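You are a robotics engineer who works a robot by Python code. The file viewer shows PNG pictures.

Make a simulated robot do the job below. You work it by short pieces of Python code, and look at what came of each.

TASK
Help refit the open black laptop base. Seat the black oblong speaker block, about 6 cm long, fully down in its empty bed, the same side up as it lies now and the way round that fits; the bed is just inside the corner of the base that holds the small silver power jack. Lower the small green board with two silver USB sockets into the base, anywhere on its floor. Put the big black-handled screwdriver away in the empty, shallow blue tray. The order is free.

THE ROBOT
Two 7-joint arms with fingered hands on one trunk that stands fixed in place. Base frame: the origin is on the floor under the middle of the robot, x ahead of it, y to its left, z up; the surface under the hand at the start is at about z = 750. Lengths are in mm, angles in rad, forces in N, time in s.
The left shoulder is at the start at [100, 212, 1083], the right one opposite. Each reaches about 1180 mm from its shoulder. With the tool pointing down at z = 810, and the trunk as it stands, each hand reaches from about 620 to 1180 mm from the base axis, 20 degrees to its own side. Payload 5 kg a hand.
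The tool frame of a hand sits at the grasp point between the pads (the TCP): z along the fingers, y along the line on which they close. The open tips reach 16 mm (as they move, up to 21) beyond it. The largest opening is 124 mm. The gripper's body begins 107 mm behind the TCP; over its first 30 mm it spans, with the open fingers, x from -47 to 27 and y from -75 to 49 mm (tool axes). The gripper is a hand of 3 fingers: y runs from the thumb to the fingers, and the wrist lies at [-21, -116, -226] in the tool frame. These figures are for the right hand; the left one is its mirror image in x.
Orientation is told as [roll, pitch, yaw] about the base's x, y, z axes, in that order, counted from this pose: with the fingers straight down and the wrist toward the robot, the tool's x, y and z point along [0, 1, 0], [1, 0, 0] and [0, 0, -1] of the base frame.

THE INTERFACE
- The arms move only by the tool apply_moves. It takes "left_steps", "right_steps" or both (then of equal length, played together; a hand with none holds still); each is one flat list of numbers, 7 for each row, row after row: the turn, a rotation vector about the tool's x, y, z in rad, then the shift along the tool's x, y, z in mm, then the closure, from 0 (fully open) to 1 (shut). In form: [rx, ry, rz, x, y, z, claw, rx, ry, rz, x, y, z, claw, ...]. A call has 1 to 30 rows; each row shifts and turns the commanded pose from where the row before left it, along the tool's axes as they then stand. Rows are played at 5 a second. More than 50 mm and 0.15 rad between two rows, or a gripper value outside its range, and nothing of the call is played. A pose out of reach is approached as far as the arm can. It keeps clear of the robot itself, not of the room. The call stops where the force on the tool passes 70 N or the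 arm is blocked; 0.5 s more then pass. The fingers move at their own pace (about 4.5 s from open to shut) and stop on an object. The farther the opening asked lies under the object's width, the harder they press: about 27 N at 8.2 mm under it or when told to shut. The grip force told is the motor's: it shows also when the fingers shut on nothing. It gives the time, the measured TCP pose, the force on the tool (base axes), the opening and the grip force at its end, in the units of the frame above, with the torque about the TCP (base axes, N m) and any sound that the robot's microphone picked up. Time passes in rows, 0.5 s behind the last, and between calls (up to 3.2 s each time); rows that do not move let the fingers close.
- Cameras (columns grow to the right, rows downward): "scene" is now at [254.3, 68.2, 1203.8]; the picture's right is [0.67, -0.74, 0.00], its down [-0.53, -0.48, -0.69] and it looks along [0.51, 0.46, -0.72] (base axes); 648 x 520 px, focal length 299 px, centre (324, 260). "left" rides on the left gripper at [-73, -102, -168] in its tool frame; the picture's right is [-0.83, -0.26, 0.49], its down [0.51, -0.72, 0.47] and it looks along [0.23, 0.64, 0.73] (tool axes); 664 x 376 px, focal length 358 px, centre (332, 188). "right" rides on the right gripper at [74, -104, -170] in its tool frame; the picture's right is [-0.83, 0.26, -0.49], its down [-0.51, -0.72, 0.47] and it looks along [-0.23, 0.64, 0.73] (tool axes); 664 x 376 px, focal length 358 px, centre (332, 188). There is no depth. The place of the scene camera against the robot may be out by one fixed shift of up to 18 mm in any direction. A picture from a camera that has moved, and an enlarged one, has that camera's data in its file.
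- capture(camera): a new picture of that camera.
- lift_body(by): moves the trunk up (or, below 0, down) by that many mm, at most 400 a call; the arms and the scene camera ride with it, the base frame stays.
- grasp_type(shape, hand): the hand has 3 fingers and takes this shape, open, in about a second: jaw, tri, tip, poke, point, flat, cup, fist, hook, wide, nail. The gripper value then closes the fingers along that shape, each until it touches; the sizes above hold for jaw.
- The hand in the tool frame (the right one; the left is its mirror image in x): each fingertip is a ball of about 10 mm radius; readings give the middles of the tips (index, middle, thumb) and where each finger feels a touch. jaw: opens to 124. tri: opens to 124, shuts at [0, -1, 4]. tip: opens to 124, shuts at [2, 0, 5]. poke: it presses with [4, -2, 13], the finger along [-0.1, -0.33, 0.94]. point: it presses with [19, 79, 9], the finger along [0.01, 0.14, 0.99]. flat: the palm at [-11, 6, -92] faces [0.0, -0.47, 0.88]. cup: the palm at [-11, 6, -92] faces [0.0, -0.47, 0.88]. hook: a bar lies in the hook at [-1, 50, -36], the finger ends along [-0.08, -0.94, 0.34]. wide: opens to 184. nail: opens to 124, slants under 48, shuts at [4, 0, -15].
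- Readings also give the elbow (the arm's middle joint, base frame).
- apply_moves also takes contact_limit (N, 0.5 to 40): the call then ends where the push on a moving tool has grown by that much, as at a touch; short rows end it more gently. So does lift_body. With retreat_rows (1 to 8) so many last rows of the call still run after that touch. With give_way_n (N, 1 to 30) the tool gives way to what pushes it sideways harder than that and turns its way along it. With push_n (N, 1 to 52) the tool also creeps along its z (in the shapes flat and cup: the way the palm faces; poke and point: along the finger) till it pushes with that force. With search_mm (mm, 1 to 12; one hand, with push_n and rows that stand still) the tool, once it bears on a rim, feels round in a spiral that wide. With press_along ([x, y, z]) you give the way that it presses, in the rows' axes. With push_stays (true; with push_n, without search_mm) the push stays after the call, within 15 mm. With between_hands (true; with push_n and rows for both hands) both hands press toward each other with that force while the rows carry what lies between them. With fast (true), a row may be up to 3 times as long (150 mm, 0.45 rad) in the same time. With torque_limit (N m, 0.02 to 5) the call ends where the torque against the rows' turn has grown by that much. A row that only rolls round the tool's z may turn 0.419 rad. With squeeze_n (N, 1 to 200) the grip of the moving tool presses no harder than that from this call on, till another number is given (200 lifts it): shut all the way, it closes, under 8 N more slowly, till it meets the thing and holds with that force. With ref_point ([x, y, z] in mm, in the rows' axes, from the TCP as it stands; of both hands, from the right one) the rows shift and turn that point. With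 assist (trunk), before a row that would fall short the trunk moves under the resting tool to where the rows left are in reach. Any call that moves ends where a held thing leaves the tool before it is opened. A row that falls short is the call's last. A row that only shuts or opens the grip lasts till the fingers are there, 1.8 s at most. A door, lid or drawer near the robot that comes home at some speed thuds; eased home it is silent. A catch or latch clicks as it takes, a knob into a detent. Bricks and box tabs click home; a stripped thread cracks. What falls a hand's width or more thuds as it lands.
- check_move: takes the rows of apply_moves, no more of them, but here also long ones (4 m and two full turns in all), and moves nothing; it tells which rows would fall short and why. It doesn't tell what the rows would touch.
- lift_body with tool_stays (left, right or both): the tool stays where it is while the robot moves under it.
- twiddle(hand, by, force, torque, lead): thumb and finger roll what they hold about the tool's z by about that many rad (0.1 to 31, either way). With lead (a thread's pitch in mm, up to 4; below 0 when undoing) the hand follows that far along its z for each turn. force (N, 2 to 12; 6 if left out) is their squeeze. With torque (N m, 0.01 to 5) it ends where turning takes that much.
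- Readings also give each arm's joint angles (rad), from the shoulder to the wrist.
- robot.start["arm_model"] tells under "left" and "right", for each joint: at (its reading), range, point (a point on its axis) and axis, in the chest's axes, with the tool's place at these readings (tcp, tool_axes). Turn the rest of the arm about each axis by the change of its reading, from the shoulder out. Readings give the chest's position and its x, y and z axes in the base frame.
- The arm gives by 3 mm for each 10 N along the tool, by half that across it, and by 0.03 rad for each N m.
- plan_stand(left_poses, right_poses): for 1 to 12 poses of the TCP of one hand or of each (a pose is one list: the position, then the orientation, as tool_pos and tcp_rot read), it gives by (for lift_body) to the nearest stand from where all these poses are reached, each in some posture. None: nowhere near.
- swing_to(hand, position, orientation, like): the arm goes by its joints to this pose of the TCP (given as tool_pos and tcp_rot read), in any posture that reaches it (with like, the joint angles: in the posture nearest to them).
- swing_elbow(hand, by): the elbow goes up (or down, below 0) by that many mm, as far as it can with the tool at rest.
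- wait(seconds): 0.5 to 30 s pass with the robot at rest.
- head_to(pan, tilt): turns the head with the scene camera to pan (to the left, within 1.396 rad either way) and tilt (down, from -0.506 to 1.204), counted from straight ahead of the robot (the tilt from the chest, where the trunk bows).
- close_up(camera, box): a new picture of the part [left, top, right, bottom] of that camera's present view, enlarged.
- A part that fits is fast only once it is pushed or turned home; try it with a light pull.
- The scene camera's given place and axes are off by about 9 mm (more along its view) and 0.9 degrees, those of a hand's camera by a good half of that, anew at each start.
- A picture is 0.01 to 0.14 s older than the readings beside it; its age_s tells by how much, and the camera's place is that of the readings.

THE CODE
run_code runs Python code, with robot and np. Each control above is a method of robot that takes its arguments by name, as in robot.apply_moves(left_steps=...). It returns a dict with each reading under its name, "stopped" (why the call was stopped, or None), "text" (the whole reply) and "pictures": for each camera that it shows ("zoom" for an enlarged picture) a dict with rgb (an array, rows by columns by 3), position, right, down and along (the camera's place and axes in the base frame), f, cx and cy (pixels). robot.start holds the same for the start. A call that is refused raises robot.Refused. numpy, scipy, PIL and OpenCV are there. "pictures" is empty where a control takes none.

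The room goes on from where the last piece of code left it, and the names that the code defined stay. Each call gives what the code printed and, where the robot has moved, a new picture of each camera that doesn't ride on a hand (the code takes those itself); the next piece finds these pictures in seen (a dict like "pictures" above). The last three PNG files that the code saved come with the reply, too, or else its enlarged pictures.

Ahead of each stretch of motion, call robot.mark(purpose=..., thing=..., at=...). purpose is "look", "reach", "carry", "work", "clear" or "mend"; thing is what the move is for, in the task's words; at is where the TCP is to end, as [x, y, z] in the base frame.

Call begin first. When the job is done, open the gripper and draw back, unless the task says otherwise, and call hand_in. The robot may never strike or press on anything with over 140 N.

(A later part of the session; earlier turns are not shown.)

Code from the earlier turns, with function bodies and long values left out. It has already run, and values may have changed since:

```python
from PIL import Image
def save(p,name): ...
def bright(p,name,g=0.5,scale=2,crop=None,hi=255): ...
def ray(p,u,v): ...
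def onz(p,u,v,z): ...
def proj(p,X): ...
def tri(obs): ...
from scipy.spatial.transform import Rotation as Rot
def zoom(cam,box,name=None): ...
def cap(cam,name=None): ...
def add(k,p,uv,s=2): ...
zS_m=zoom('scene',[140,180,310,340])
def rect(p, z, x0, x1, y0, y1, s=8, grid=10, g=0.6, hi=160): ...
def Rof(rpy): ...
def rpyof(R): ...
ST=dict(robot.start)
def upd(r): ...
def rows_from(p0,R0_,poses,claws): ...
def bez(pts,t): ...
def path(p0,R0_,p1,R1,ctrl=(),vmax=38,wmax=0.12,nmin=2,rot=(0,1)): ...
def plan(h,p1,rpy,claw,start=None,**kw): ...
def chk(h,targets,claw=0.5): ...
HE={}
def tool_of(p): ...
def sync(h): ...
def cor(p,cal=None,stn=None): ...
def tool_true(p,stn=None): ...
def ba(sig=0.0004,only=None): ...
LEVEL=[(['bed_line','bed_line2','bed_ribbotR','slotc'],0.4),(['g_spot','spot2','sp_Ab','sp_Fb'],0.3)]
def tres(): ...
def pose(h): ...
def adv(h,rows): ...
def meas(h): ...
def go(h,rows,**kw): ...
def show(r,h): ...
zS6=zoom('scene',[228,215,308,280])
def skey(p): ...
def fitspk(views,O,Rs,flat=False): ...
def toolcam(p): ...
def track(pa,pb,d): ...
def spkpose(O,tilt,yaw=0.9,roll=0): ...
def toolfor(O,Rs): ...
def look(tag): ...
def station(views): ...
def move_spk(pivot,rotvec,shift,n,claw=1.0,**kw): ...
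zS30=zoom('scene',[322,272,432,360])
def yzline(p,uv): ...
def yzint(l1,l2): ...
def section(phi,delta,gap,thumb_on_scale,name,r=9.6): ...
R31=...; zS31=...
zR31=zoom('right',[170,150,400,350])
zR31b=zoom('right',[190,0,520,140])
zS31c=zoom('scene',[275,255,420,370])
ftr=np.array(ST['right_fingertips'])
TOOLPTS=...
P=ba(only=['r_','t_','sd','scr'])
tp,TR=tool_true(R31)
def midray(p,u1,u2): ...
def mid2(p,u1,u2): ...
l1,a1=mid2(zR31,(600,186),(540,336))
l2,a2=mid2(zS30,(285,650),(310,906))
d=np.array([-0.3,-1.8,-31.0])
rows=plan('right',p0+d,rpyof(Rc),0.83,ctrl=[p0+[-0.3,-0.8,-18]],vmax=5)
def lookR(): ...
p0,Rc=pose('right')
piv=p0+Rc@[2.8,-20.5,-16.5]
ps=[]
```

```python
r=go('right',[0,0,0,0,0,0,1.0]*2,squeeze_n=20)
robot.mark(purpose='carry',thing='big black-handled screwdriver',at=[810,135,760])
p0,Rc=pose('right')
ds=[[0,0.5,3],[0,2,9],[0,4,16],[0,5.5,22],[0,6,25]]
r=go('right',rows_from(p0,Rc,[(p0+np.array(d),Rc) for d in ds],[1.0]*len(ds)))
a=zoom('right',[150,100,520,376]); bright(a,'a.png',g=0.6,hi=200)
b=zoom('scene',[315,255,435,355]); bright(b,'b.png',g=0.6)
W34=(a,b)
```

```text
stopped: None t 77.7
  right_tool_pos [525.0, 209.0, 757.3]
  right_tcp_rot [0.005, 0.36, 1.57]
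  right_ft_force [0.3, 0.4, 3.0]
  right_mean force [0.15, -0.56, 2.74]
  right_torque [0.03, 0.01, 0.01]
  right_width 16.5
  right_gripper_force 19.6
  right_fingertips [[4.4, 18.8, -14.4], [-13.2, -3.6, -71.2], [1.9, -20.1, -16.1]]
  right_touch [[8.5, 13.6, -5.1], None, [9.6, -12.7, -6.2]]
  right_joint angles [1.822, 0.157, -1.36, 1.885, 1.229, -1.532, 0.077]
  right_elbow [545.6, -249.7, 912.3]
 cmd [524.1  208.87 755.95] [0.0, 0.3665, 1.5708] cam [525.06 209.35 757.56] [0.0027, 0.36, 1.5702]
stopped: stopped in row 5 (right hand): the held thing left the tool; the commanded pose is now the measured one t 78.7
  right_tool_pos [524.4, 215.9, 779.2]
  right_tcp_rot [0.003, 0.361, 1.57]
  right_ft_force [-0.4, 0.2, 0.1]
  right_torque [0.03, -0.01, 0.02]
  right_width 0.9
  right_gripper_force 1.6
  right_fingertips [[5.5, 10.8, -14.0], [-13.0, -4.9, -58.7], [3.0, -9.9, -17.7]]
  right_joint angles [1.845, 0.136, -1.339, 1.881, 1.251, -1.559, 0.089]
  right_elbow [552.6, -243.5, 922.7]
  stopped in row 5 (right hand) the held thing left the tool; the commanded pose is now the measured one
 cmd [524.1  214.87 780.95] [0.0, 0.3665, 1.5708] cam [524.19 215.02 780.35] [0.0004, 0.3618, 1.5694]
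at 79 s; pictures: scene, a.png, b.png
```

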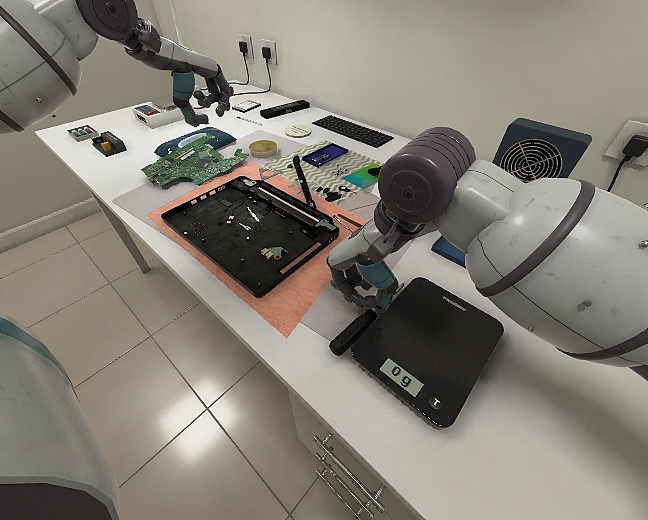

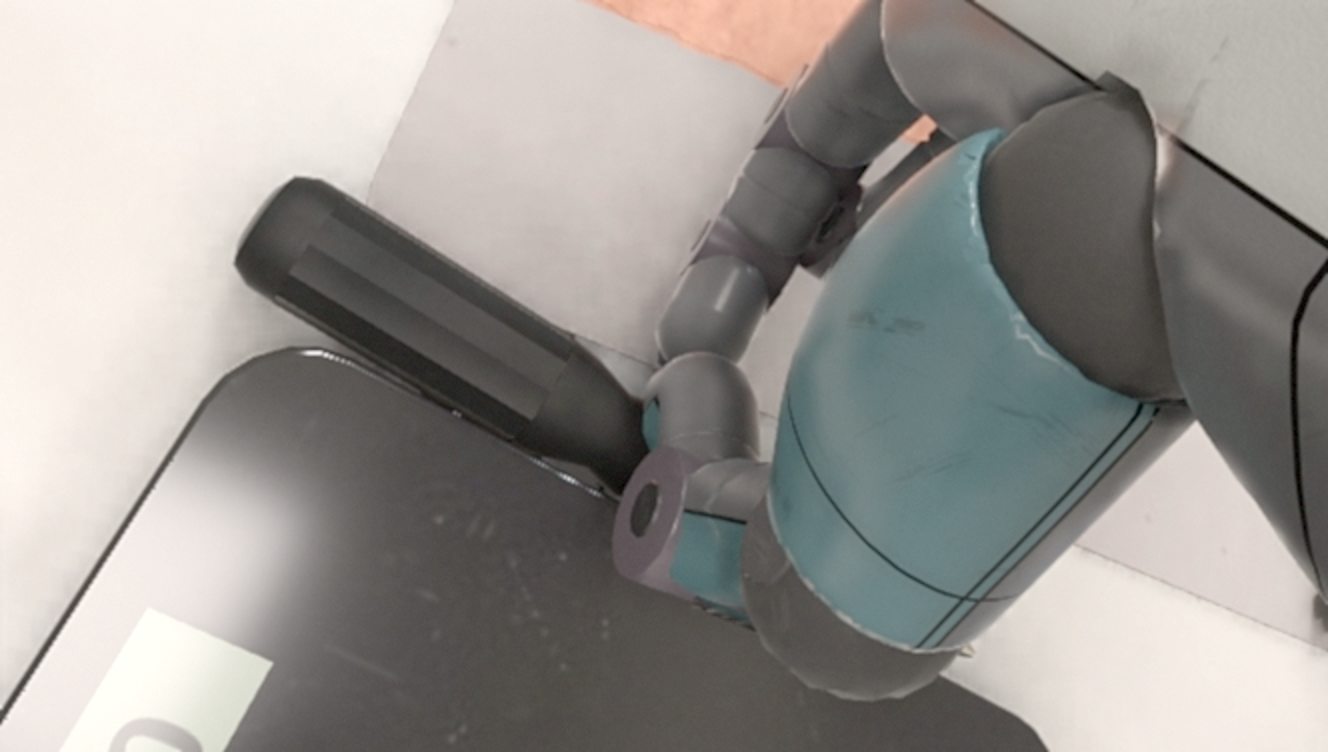

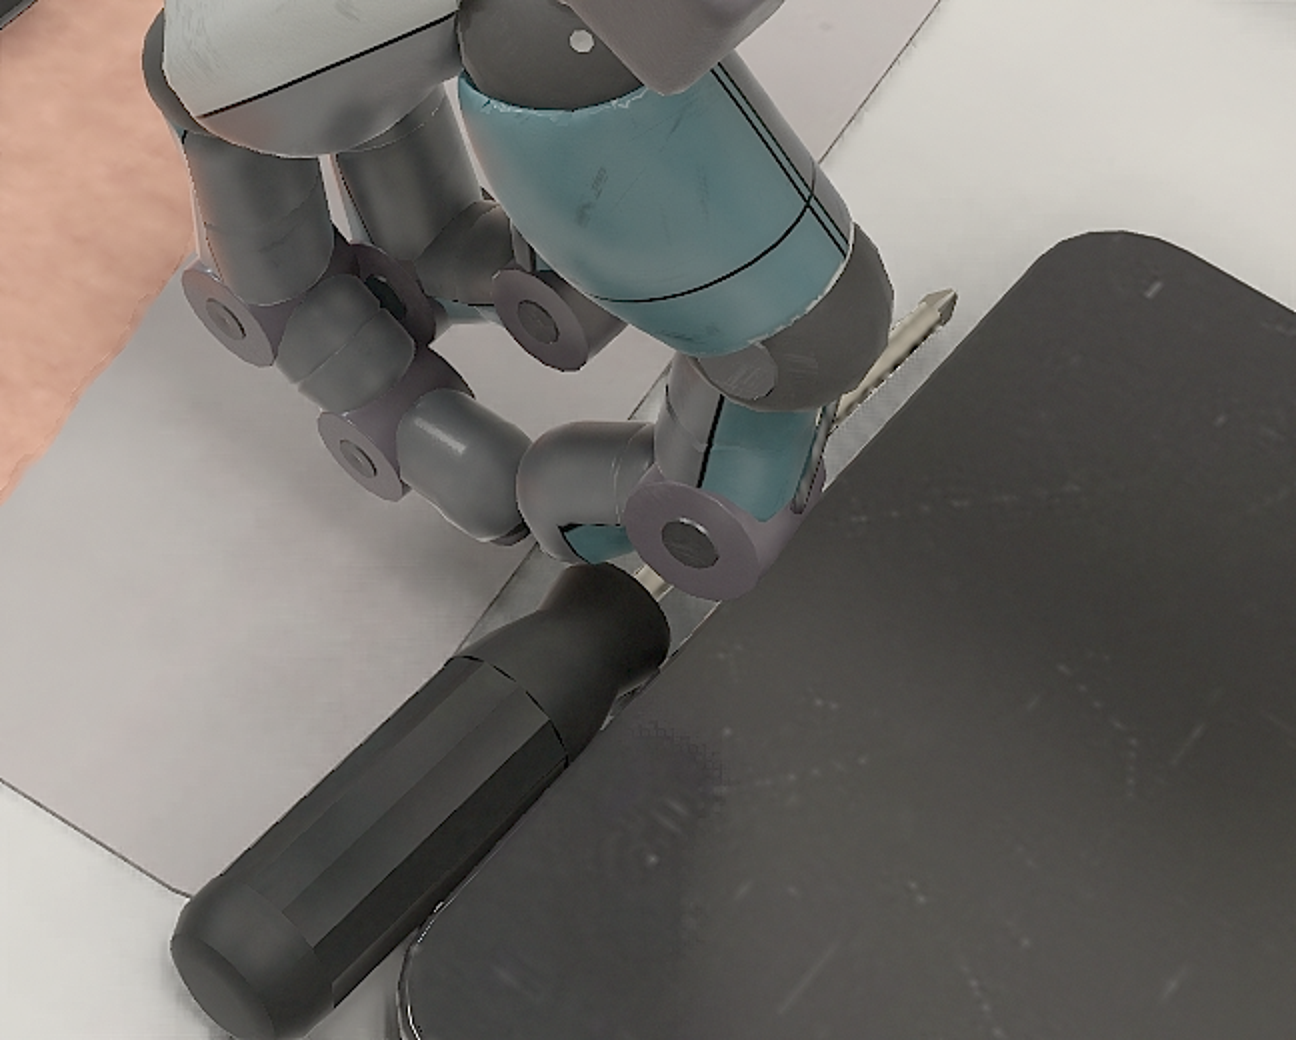

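```python
pr=cap('right'); ps=cap('scene')
bright(pr,'a.png',0.6); bright(ps,'b.png',0.7)
print(pose('right'))
```

```text
(array([524.29, 215.46, 779.78]), array([[-1.  ,  0.  , -0.  ],
       [ 0.  ,  0.93, -0.36],
       [-0.  , -0.36, -0.93]]))
at 79 s; pictures: a.png, b.png
```

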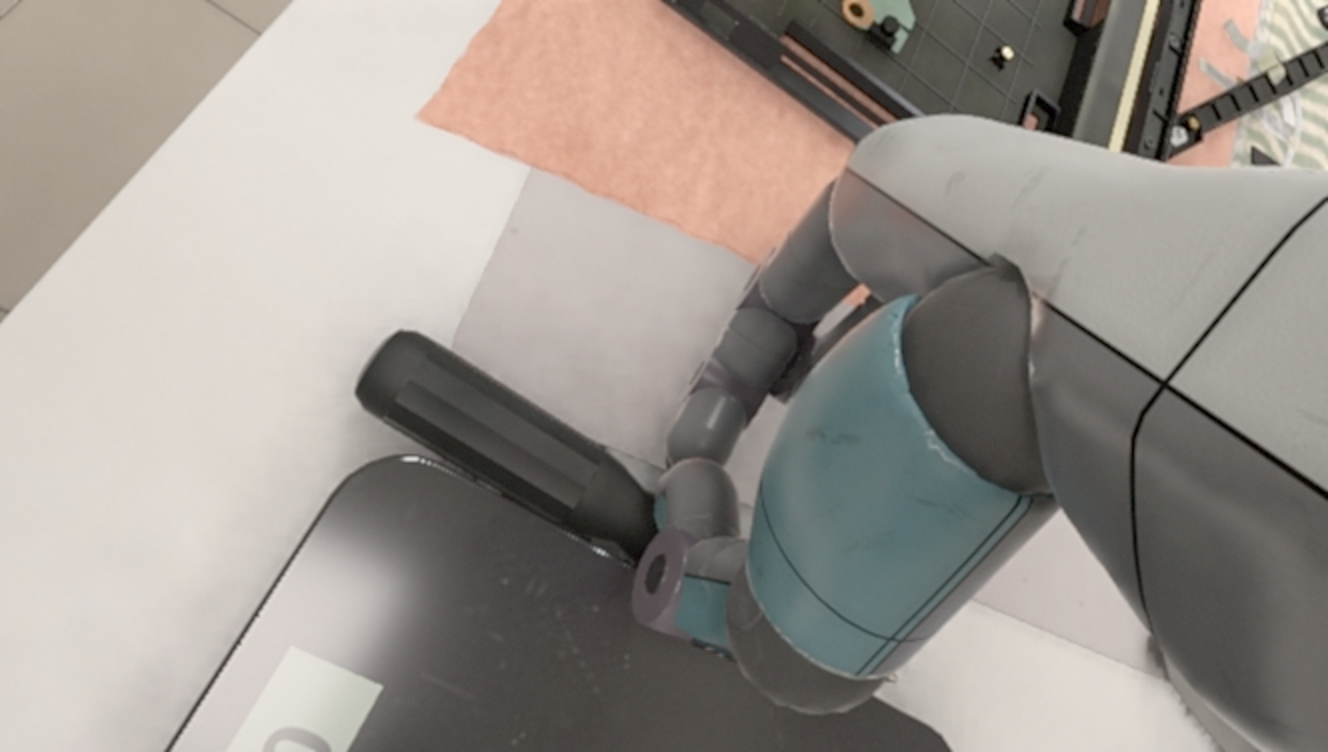

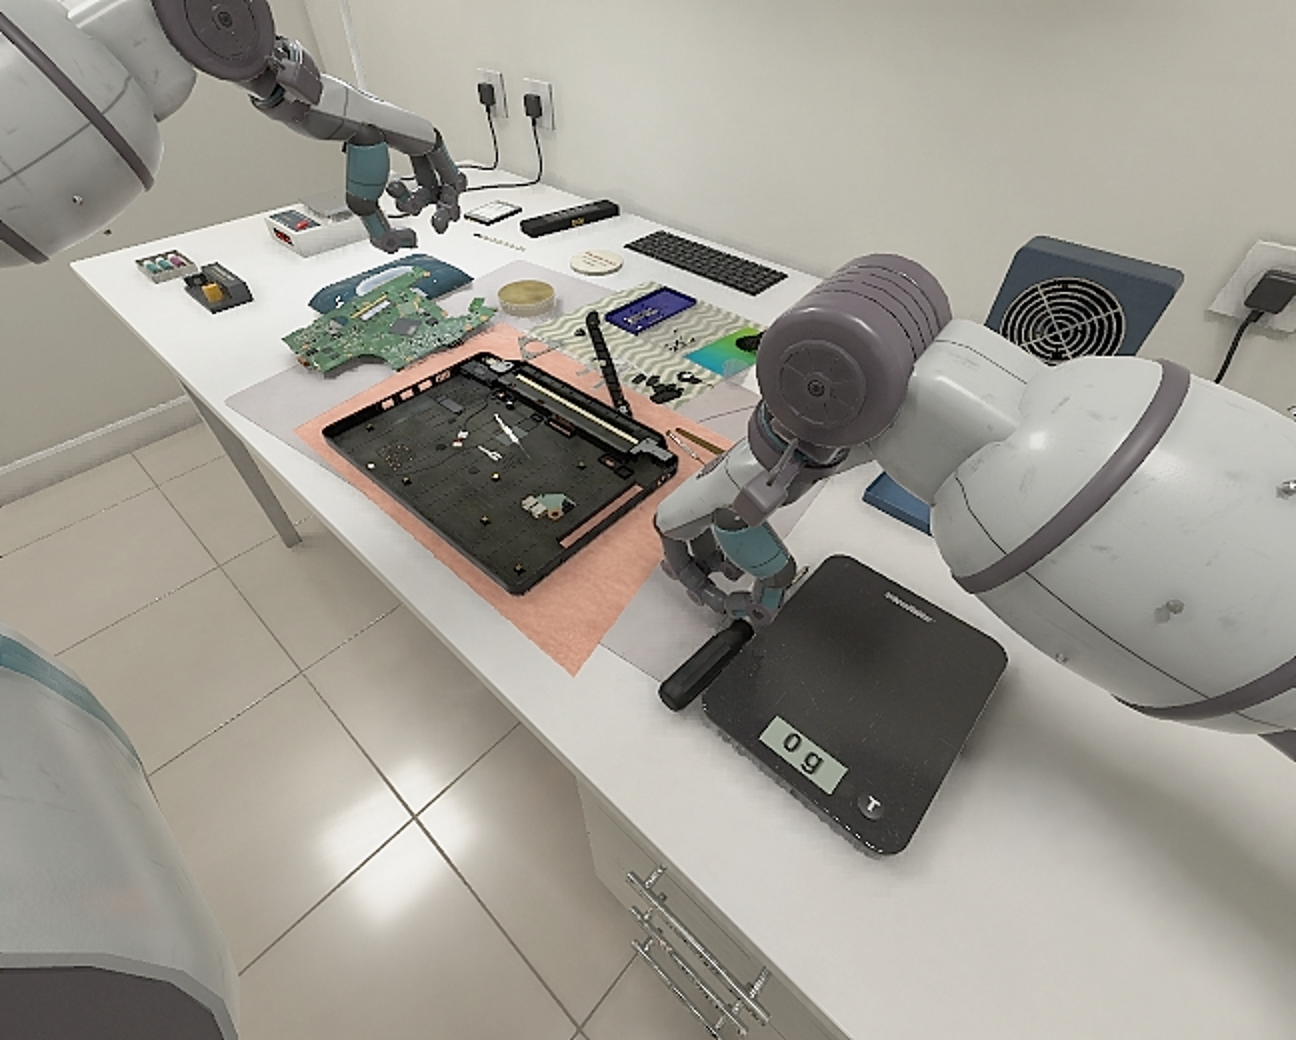

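```python
a=zoom('right',[160,140,380,310]); b=zoom('scene',[322,268,432,368])
A=rect(a,765.3,405,545,165,275,s=7); B=rect(b,765.3,405,545,165,275,s=7,hi=220)
Image.fromarray(np.hstack([A,B])).save('a.png')
bright(a,'b.png',0.6,hi=200)
print({k:v for k,v in ST.items() if 'right' in k and k!='text'})
```

```text
{'right_tool_pos': [524.4, 215.9, 779.2], 'right_tcp_rot': [0.003, 0.361, 1.57], 'right_ft_force': [-0.4, 0.2, 0.1], 'right_torque': [0.03, -0.01, 0.02], 'right_width': 0.9, 'right_gripper_force': 1.6, 'right_shape': 'nail', 'right_fingertips': [[5.5, 10.8, -14.0], [-13.0, -4.9, -58.7], [3.0, -9.9, -17.7]], 'right_joint angles': [1.845, 0.136, -1.339, 1.881, 1.251, -1.559, 0.089], 'right_elbow': [552.6, -243.5, 922.7], 'right_mean force': [0.15, -0.56, 2.74], "right joints allow a turn about the tool's z of": [2.793, -2.618], 'right_touch': [[8.5, 13.6, -5.1], None, [9.6, -12.7, -6.2]], 'stopped in row 5 (right hand)': 'the held thing left the tool; the commanded pose is now the measured one'}
at 79 s; pictures: a.png, b.png
```

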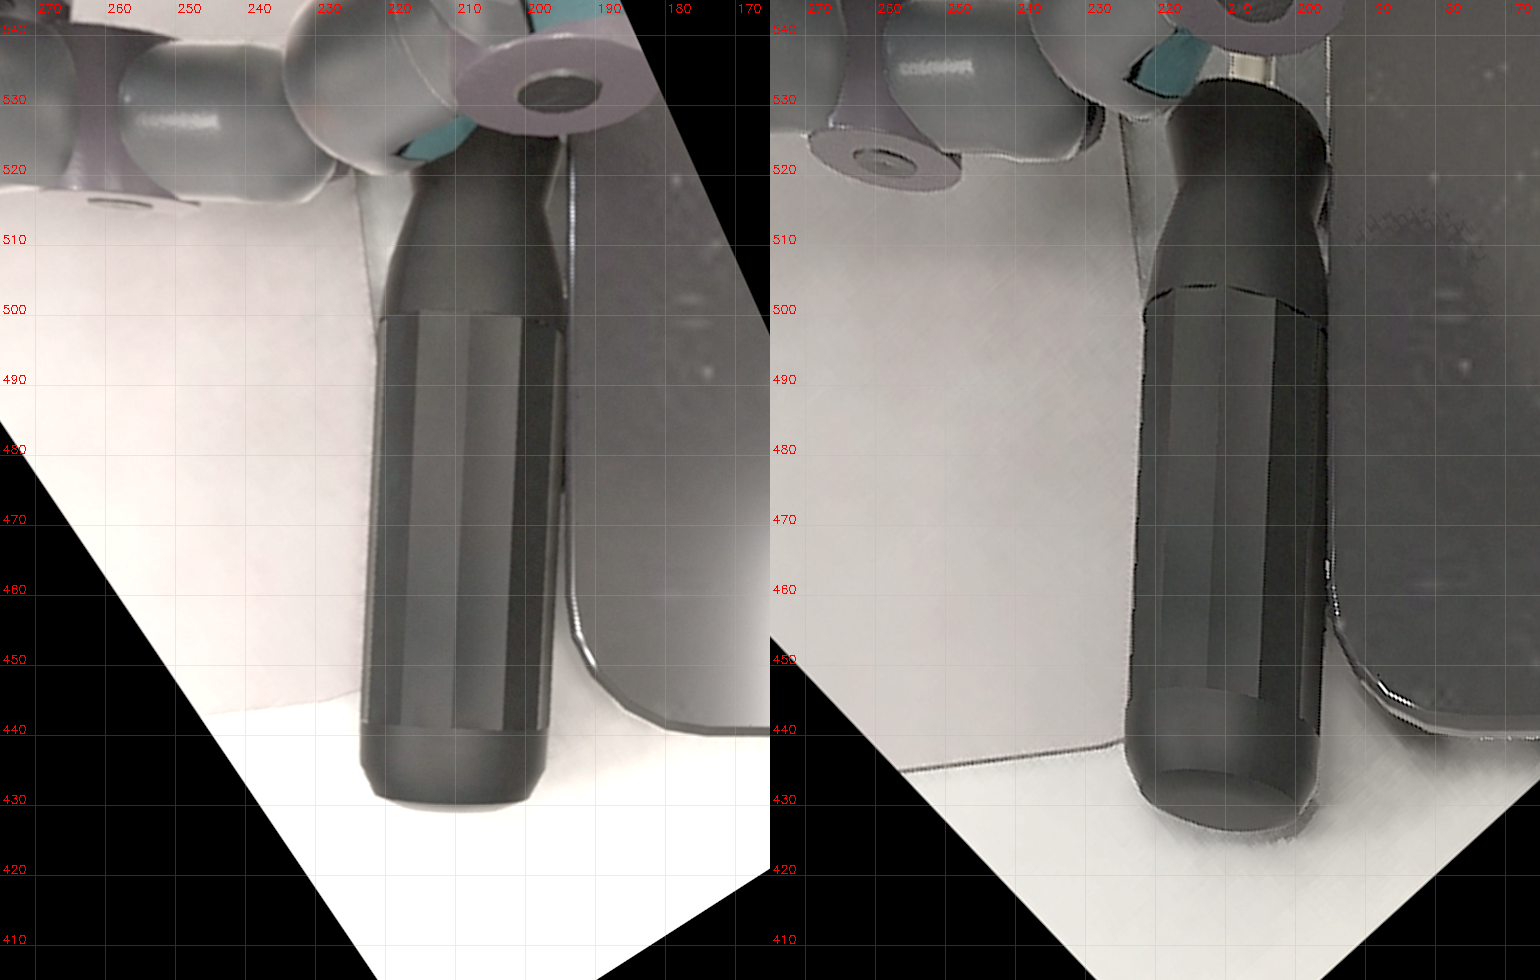

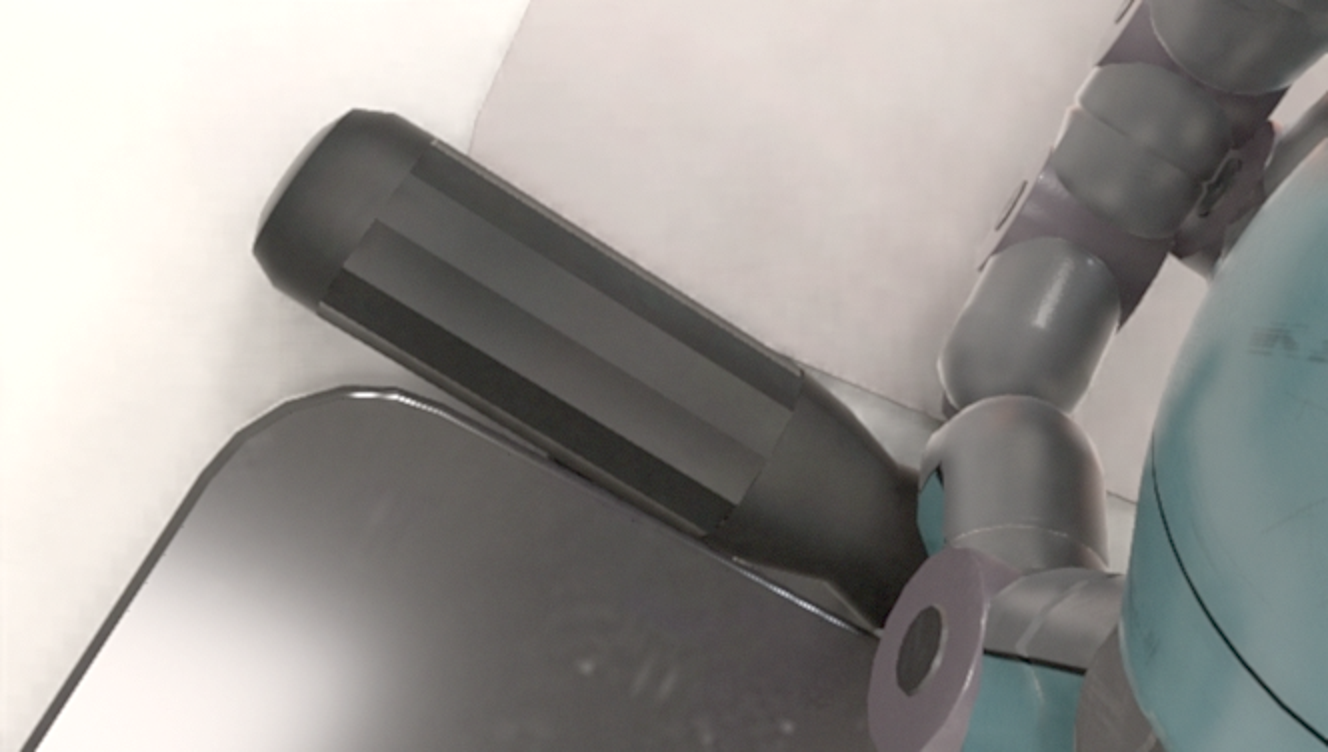

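```python
robot.mark(purpose="mend",thing="big black-handled screwdriver",at=[492,213,768])
rows=plan('right',[492,213,768],[0,0,np.pi/2],0.70,ctrl=[[494,213,783]],vmax=7.5,wmax=0.09,rot=(0,0.8))
print(len(rows)//7)
r=go('right',rows,contact_limit=5)
a=zoom('right',[170,130,420,330]); b=zoom('scene',[312,268,422,368])
bright(a,'a.png',0.6,hi=200); bright(b,'b.png',0.6)
```

```text
9
stopped: None t 81.0
  right_tool_pos [492.0, 213.8, 766.4]
  right_tcp_rot [0.003, -0.005, 1.568]
  right_ft_force [-0.9, 0.3, -0.3]
  right_torque [-0.02, -0.04, 0.0]
  right_width 36.5
  right_gripper_force 0.1
  right_fingertips [[4.2, 29.7, -13.9], [-13.0, -3.8, -56.7], [3.1, -28.5, -15.8]]
  right_joint angles [1.66, 0.305, -1.253, 2.091, 1.133, -1.279, 0.058]
  right_elbow [504.2, -325.8, 851.6]
 cmd [492. 213. 768.] [-0.0, 0.0, 1.5708] cam [494.2  212.38 767.5 ] [0.0032, -0.0032, 1.5685]
at 81 s; pictures: scene, a.png, b.png
```

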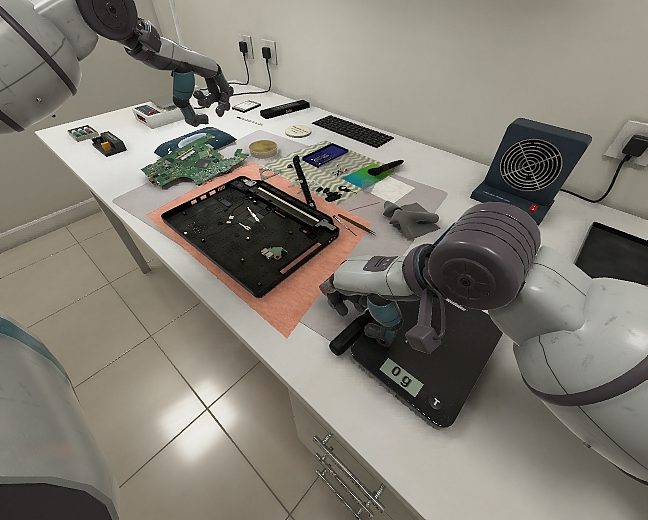

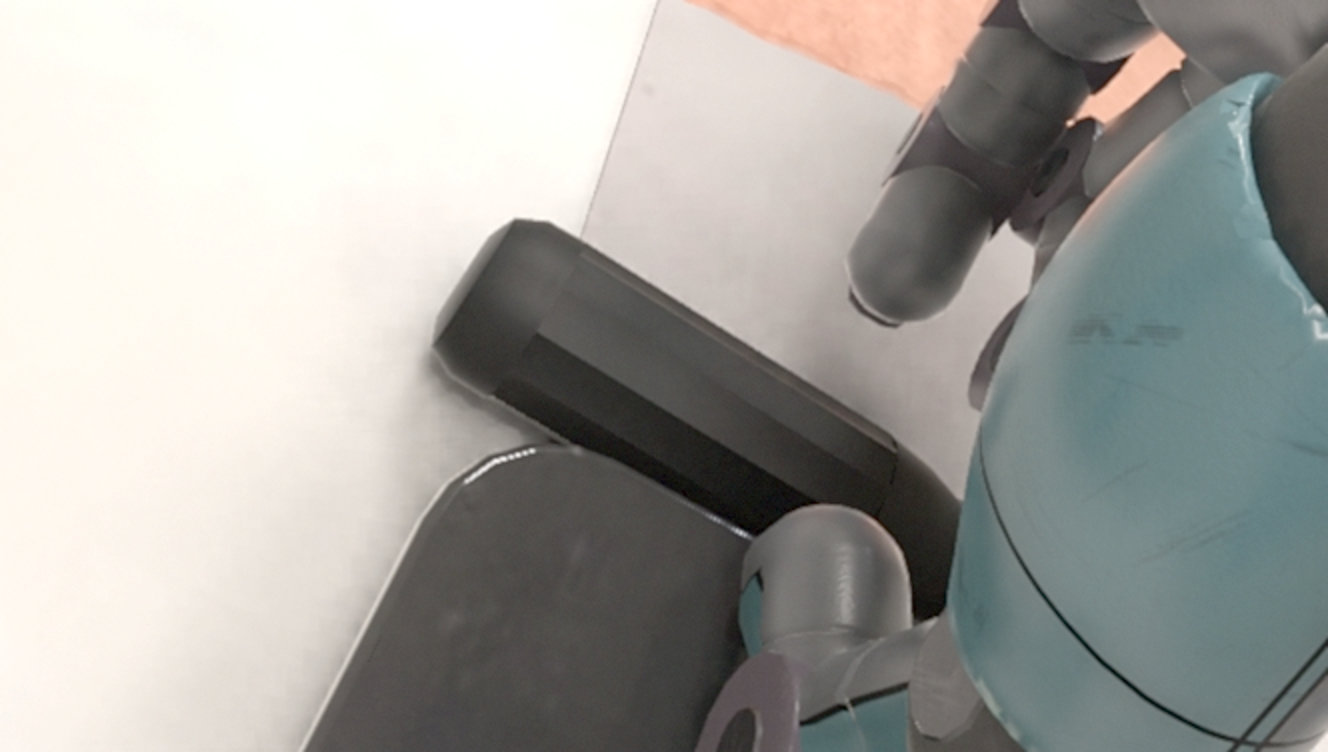

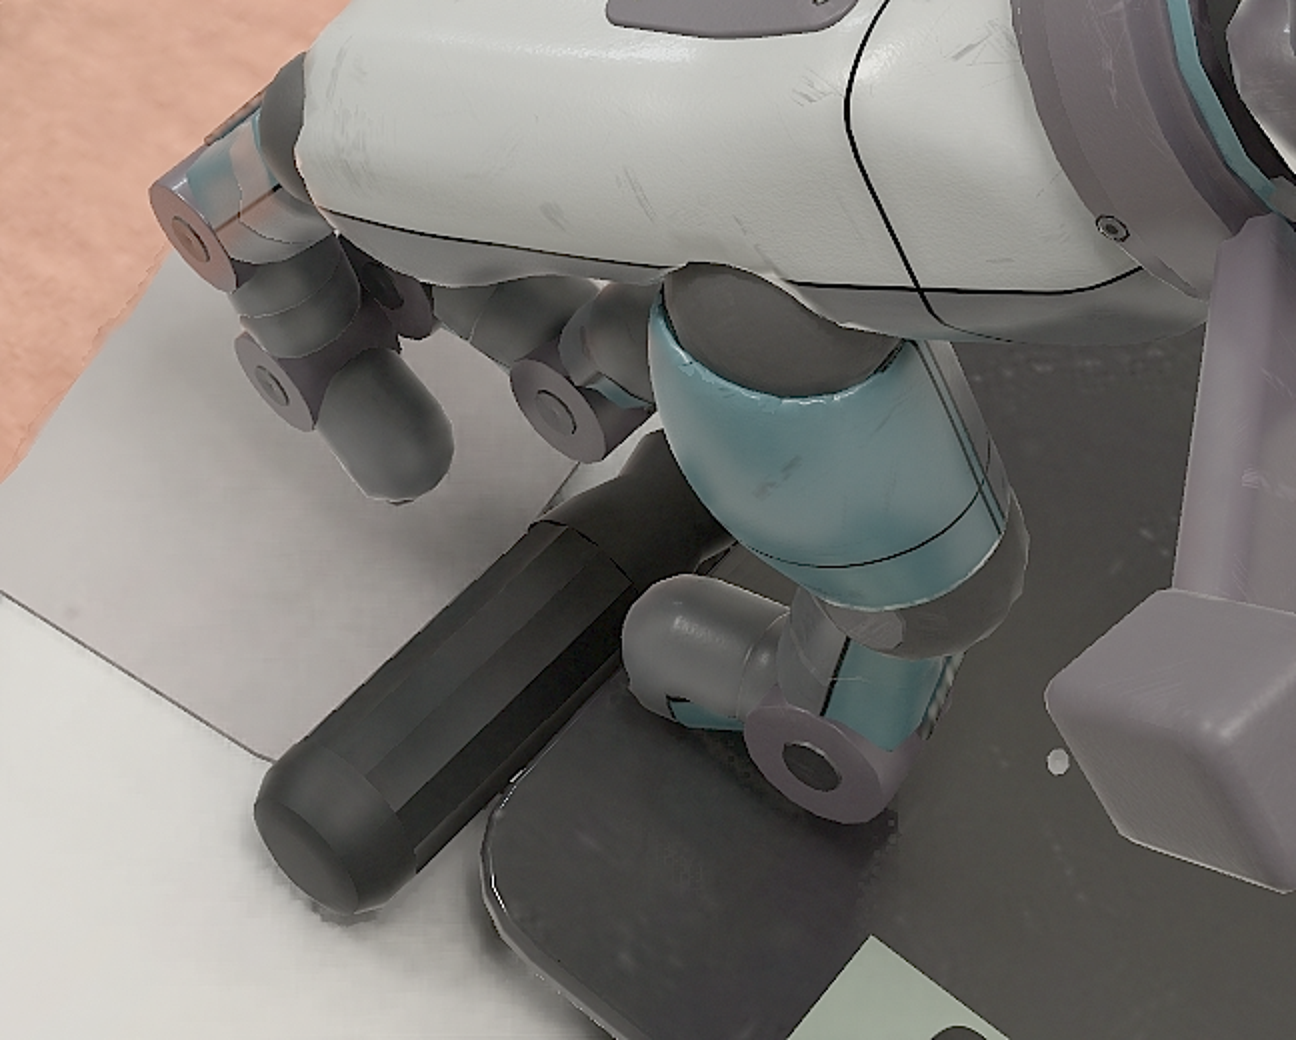

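```python
robot.mark(purpose="mend",thing="big black-handled screwdriver",at=[492,246,761.5])
p0,R0=pose('right')
ys=[215.5,219,222.5,226,229.5,233,236.5,240,243,245,246]
ps=[(np.array([492,y,np.interp(y,[213,219,225,246],[768,767.3,767,761.5])]),R0) for y in ys]
rows=rows_from(p0,R0,ps,[0.70]*len(ps))
r=go('right',rows,contact_limit=6)
a=zoom('right',[150,130,450,370]); b=zoom('scene',[302,268,422,368])
bright(a,'a.png',0.6,hi=200); bright(b,'b.png',0.6)
```

```text
stopped: stopped in row 7 (right hand): the force on the tool changed by as much as was asked; the commanded pose now lies on the row's line, as far along as the tool got t 82.9
  right_tool_pos [491.8, 228.8, 764.9]
  right_tcp_rot [0.003, -0.005, 1.568]
  right_ft_force [0.4, -2.3, 2.3]
  right_torque [-0.03, -0.01, 0.02]
  right_width 36.6
  right_gripper_force 0.0
  right_fingertips [[4.2, 29.7, -13.9], [-13.0, -3.8, -56.7], [3.1, -28.5, -15.8]]
  right_touch [None, None, [-3.2, -21.5, -5.8]]
  right_joint angles [1.662, 0.271, -1.26, 2.065, 1.119, -1.281, 0.066]
  right_elbow [505.7, -309.0, 850.1]
  stopped in row 7 (right hand) the force on the tool changed by as much as was asked; the commanded pose now lies on the row's line, as far along as the tool got
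 cmd [492.  246.  761.5] [-0.0, 0.0, 1.5708] cam [492.23 229.9  766.73] [0.0028, -0.0032, 1.5688]
at 83 s; pictures: scene, a.png, b.png
```

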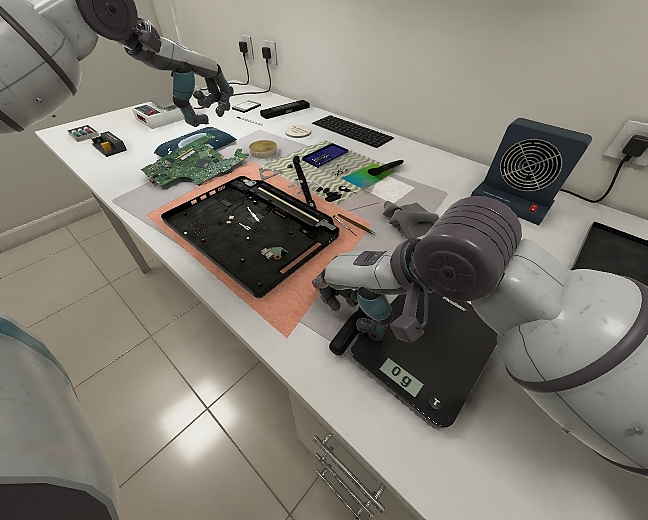

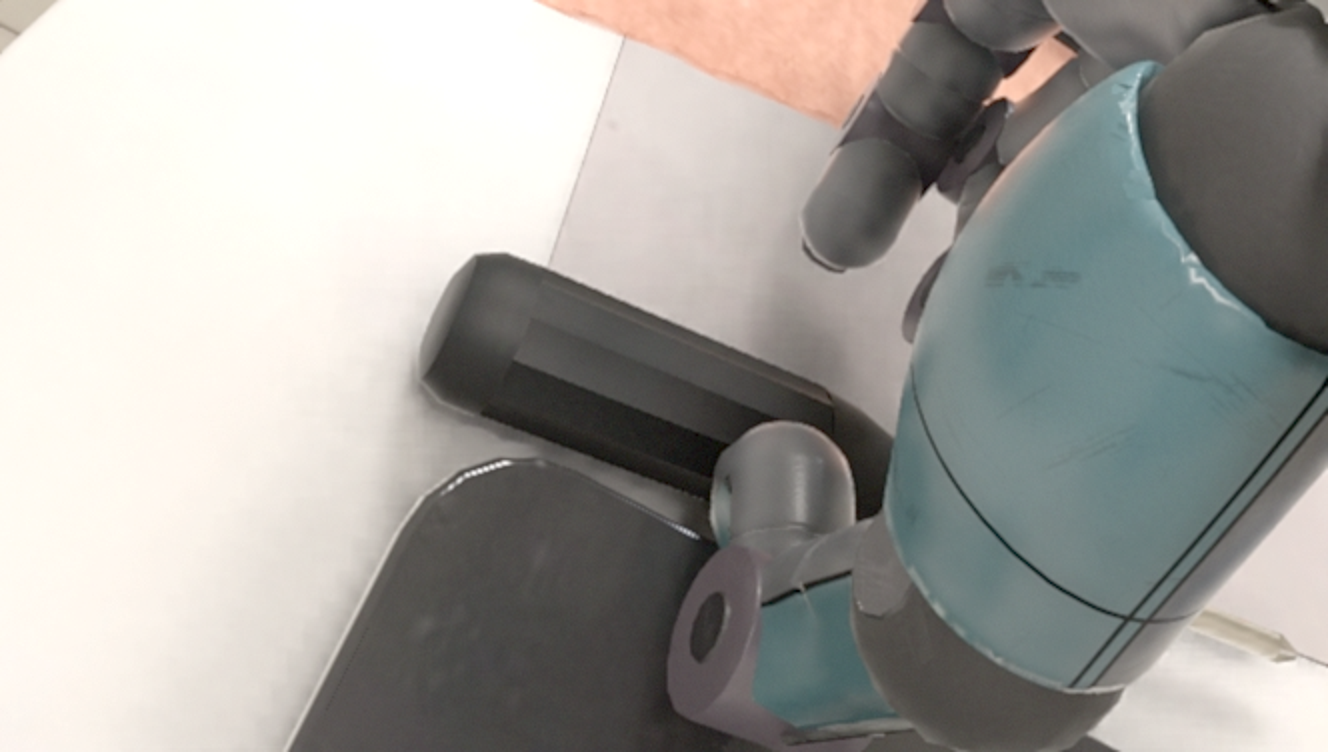

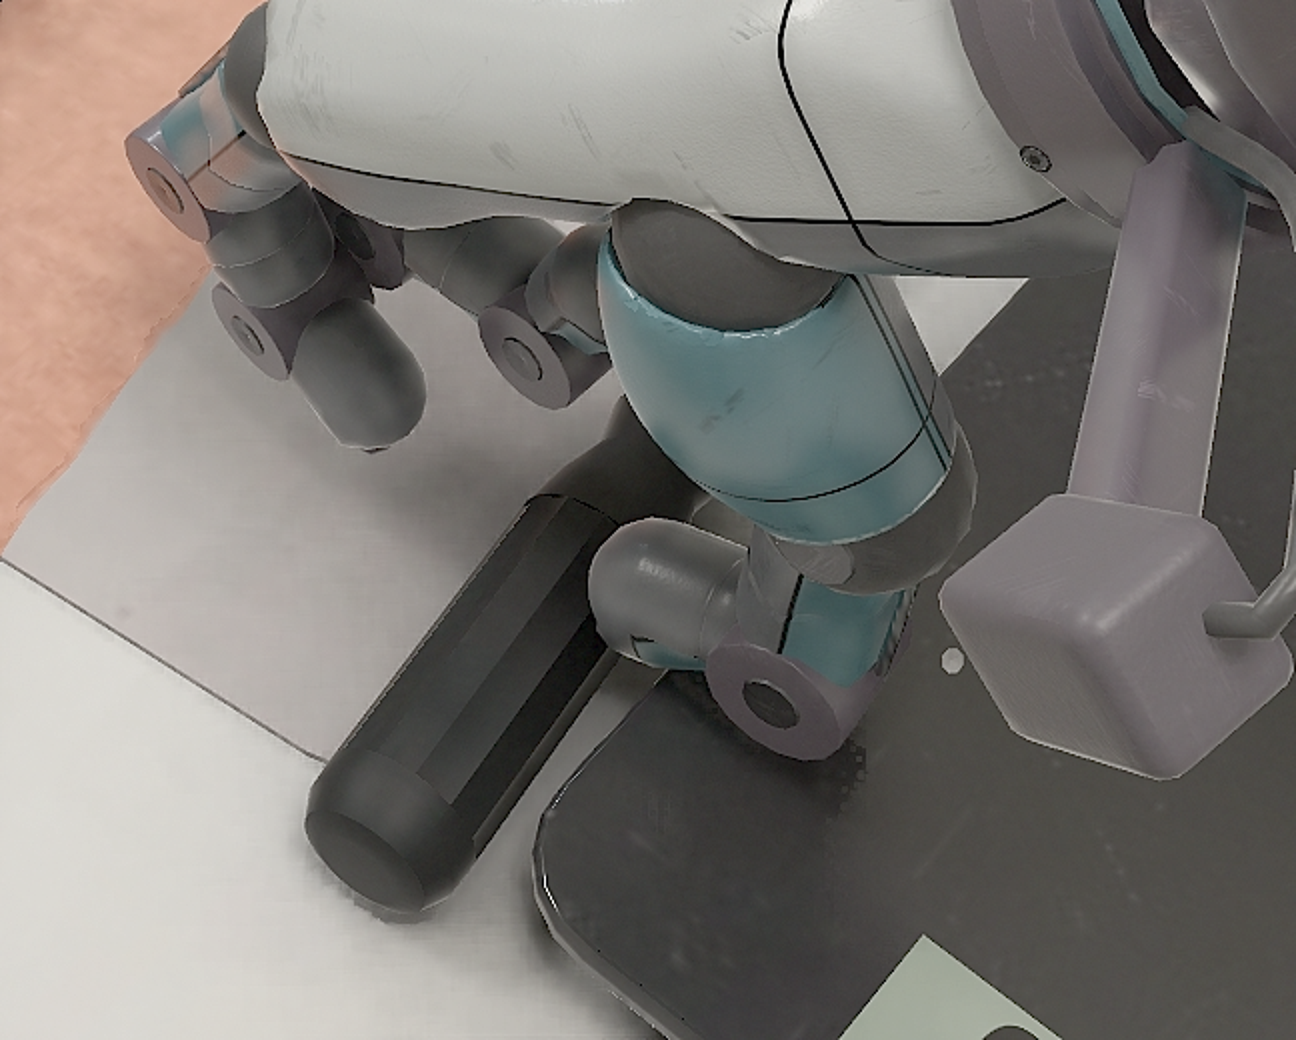

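```python
A=rect(a,765.3,415,640,180,280,s=5); B=rect(b,765.3,415,640,180,280,s=5,hi=220); C=rect(a,753.5,415,640,180,280,s=5,hi=220)
Image.fromarray(np.hstack([A,B,C])).save('a.png')
print(pose('right'))
c=zoom('scene',[300,312,340,344]); bright(c,'b.png',0.8,scale=1.5)
```

```text
(array([492.02, 229.35, 765.81]), array([[-1.,  0.,  0.],
       [ 0.,  1.,  0.],
       [-0.,  0., -1.]]))
at 83 s; pictures: a.png, b.png
```

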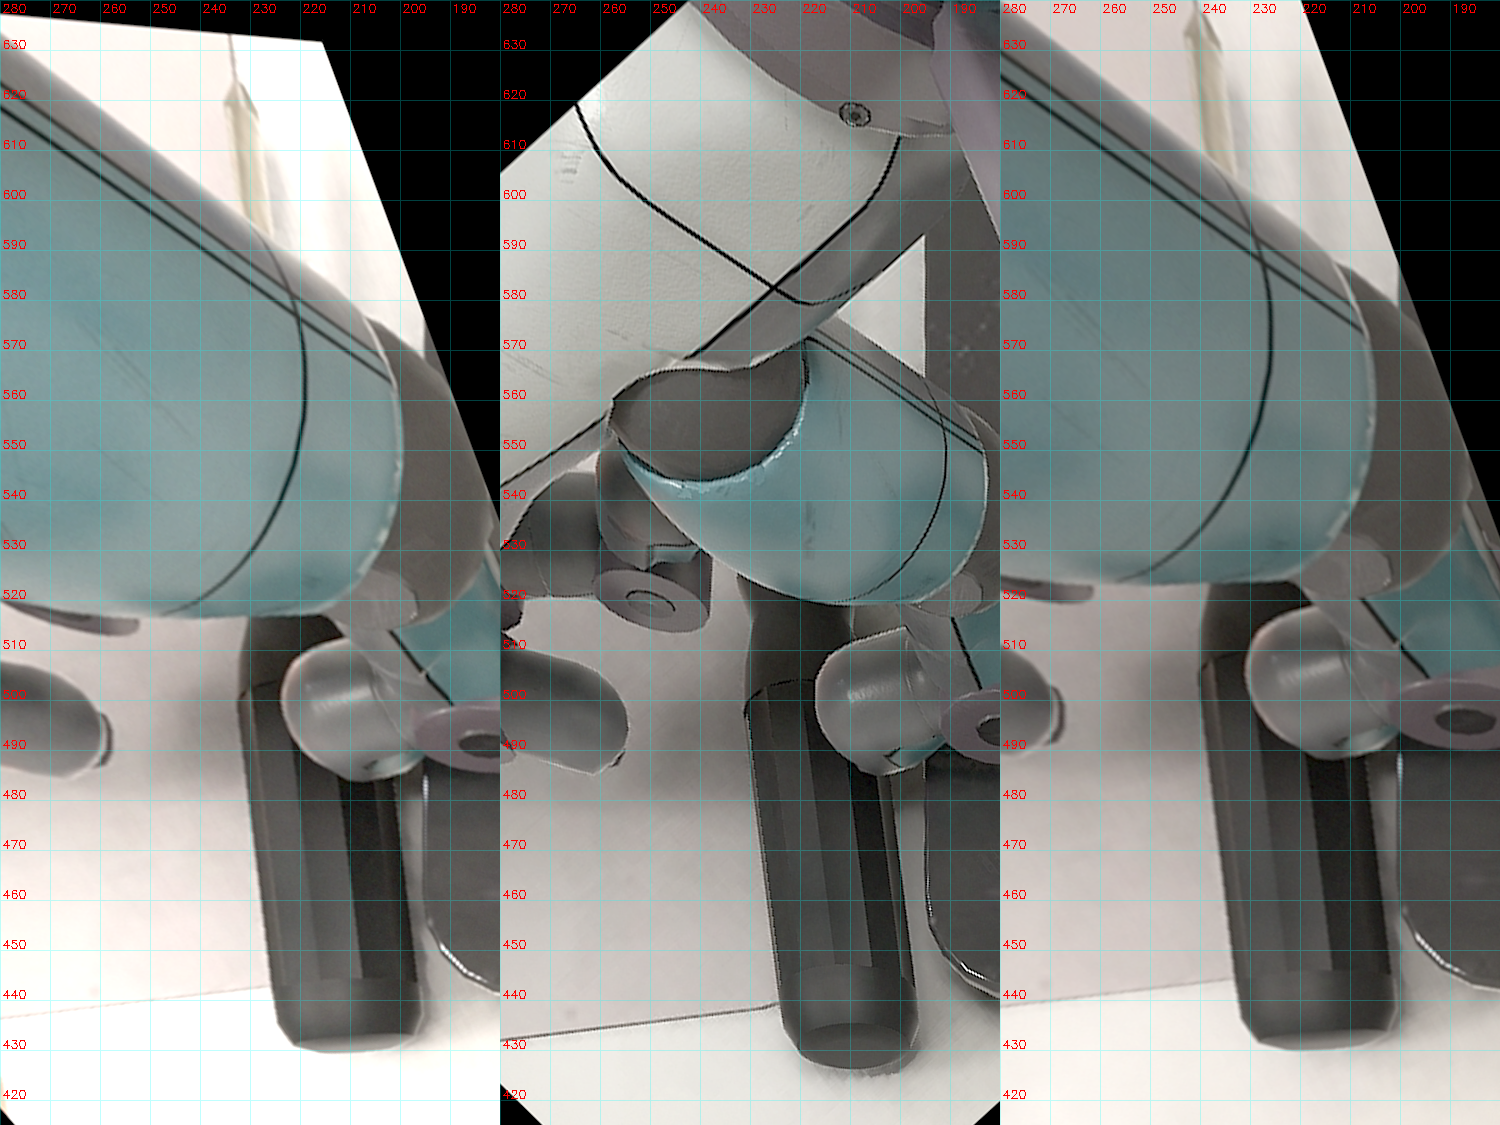

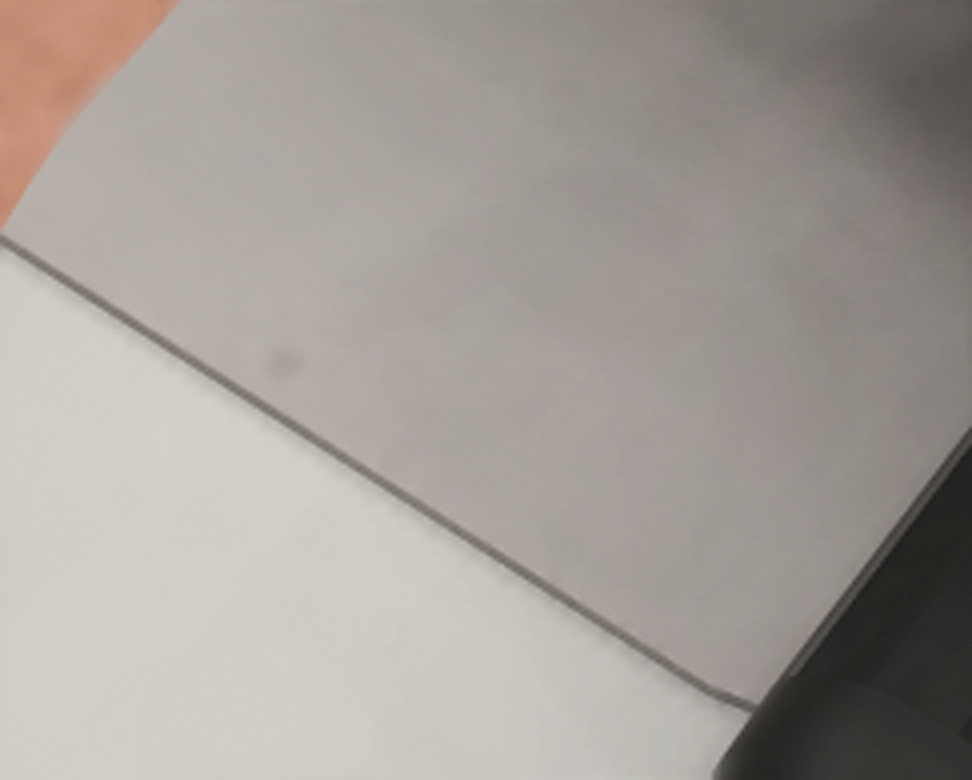

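```python
nrm=np.array([-np.sin(np.radians(6.8)),np.cos(np.radians(6.8)),0])
P0roll,R0=pose('right')
prof=lambda d: np.interp(d,[0,3.25,6.95,11,17.1,24,32,40],[0,2.9,5.2,6.8,8.3,9.05,9.8,10.1])
ds=[1.2,2.7,4.4,6.3,8.4,10.6,12.9,15.2,17]
ps=[(P0roll+nrm*d+[0,0,prof(d)],R0) for d in ds]
robot.mark(purpose="mend",thing="big black-handled screwdriver",at=[float(round(x,1)) for x in ps[-1][0]])
rows=rows_from(P0roll,R0,ps,[0.70]*len(ps))
r=go('right',rows,push_n=3)
print(r['text'][:600])
a=zoom('right',[150,130,450,370]); b=zoom('scene',[302,268,422,368])
A=rect(a,766,415,640,180,280,s=4); B=rect(b,766,415,640,180,280,s=4,hi=220)
Image.fromarray(np.hstack([A,B])).save('a.png'); bright(b,'b.png',0.6)
```

```text
stopped: None t 85.1
  right_tool_pos [489.6, 247.2, 770.6]
  right_tcp_rot [0.003, -0.003, 1.568]
  right_ft_force [-0.8, -0.4, 3.7]
  right_torque [-0.05, 0.02, 0.0]
  right_width 37.0
  right_gripper_force 0.1
  right_fingertips [[4.2, 29.7, -13.9], [-13.0, -3.8, -56.7], [2.9, -28.3, -16.5]]
  right_touch [None, None, [-3.8, -20.7, -5.3]]
  right_joint angles [1.67, 0.234, -1.264, 2.042, 1.112, -1.292, 0.08]
  right_elbow [512.3, -291.8, 851.6]
 cmd [490.   246.23 774.09] [-0.0, 0.0, 1.5708] cam [489.28 245.75 771.25] [0.0033, -0.0009, 1.5694]
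time_s: 85.1
left_tool_pos: [601.4, 728.6, 929.8]
left_tcp_rot: [0.005, -0.098, 0.153]
left_ft_force: [-0.4, -0.3, 0.9]
left_torque: [0.03, 0.04, -0.02]
left_width: 26.0
left_gripper_force: 0.1
left_shape: nail
left_fingertips: [[-4.7, 22.7, -14.6], [13.5, -4.3, -57.3], [-2.8, -23.1, -15.8]]
left_joint angles: [-0.155, 1.306, 1.107, 1.784, 1.347, -1.161, 0.129]
left_elbow: [46.6, 683.1, 1004.8]
right_tool_pos: [489.6, 247.2, 770.6]
right_tcp_rot: [0.003, -0.003, 1.568]
right_ft_force: [-0.8, -0.4, 3.7]
right_torque: [-0.05, 0.02, 0.0]
right_width: 37.0
right_gripper_force: 0.1
right_shape: nai
at 85 s; pictures: scene, a.png, b.png
```

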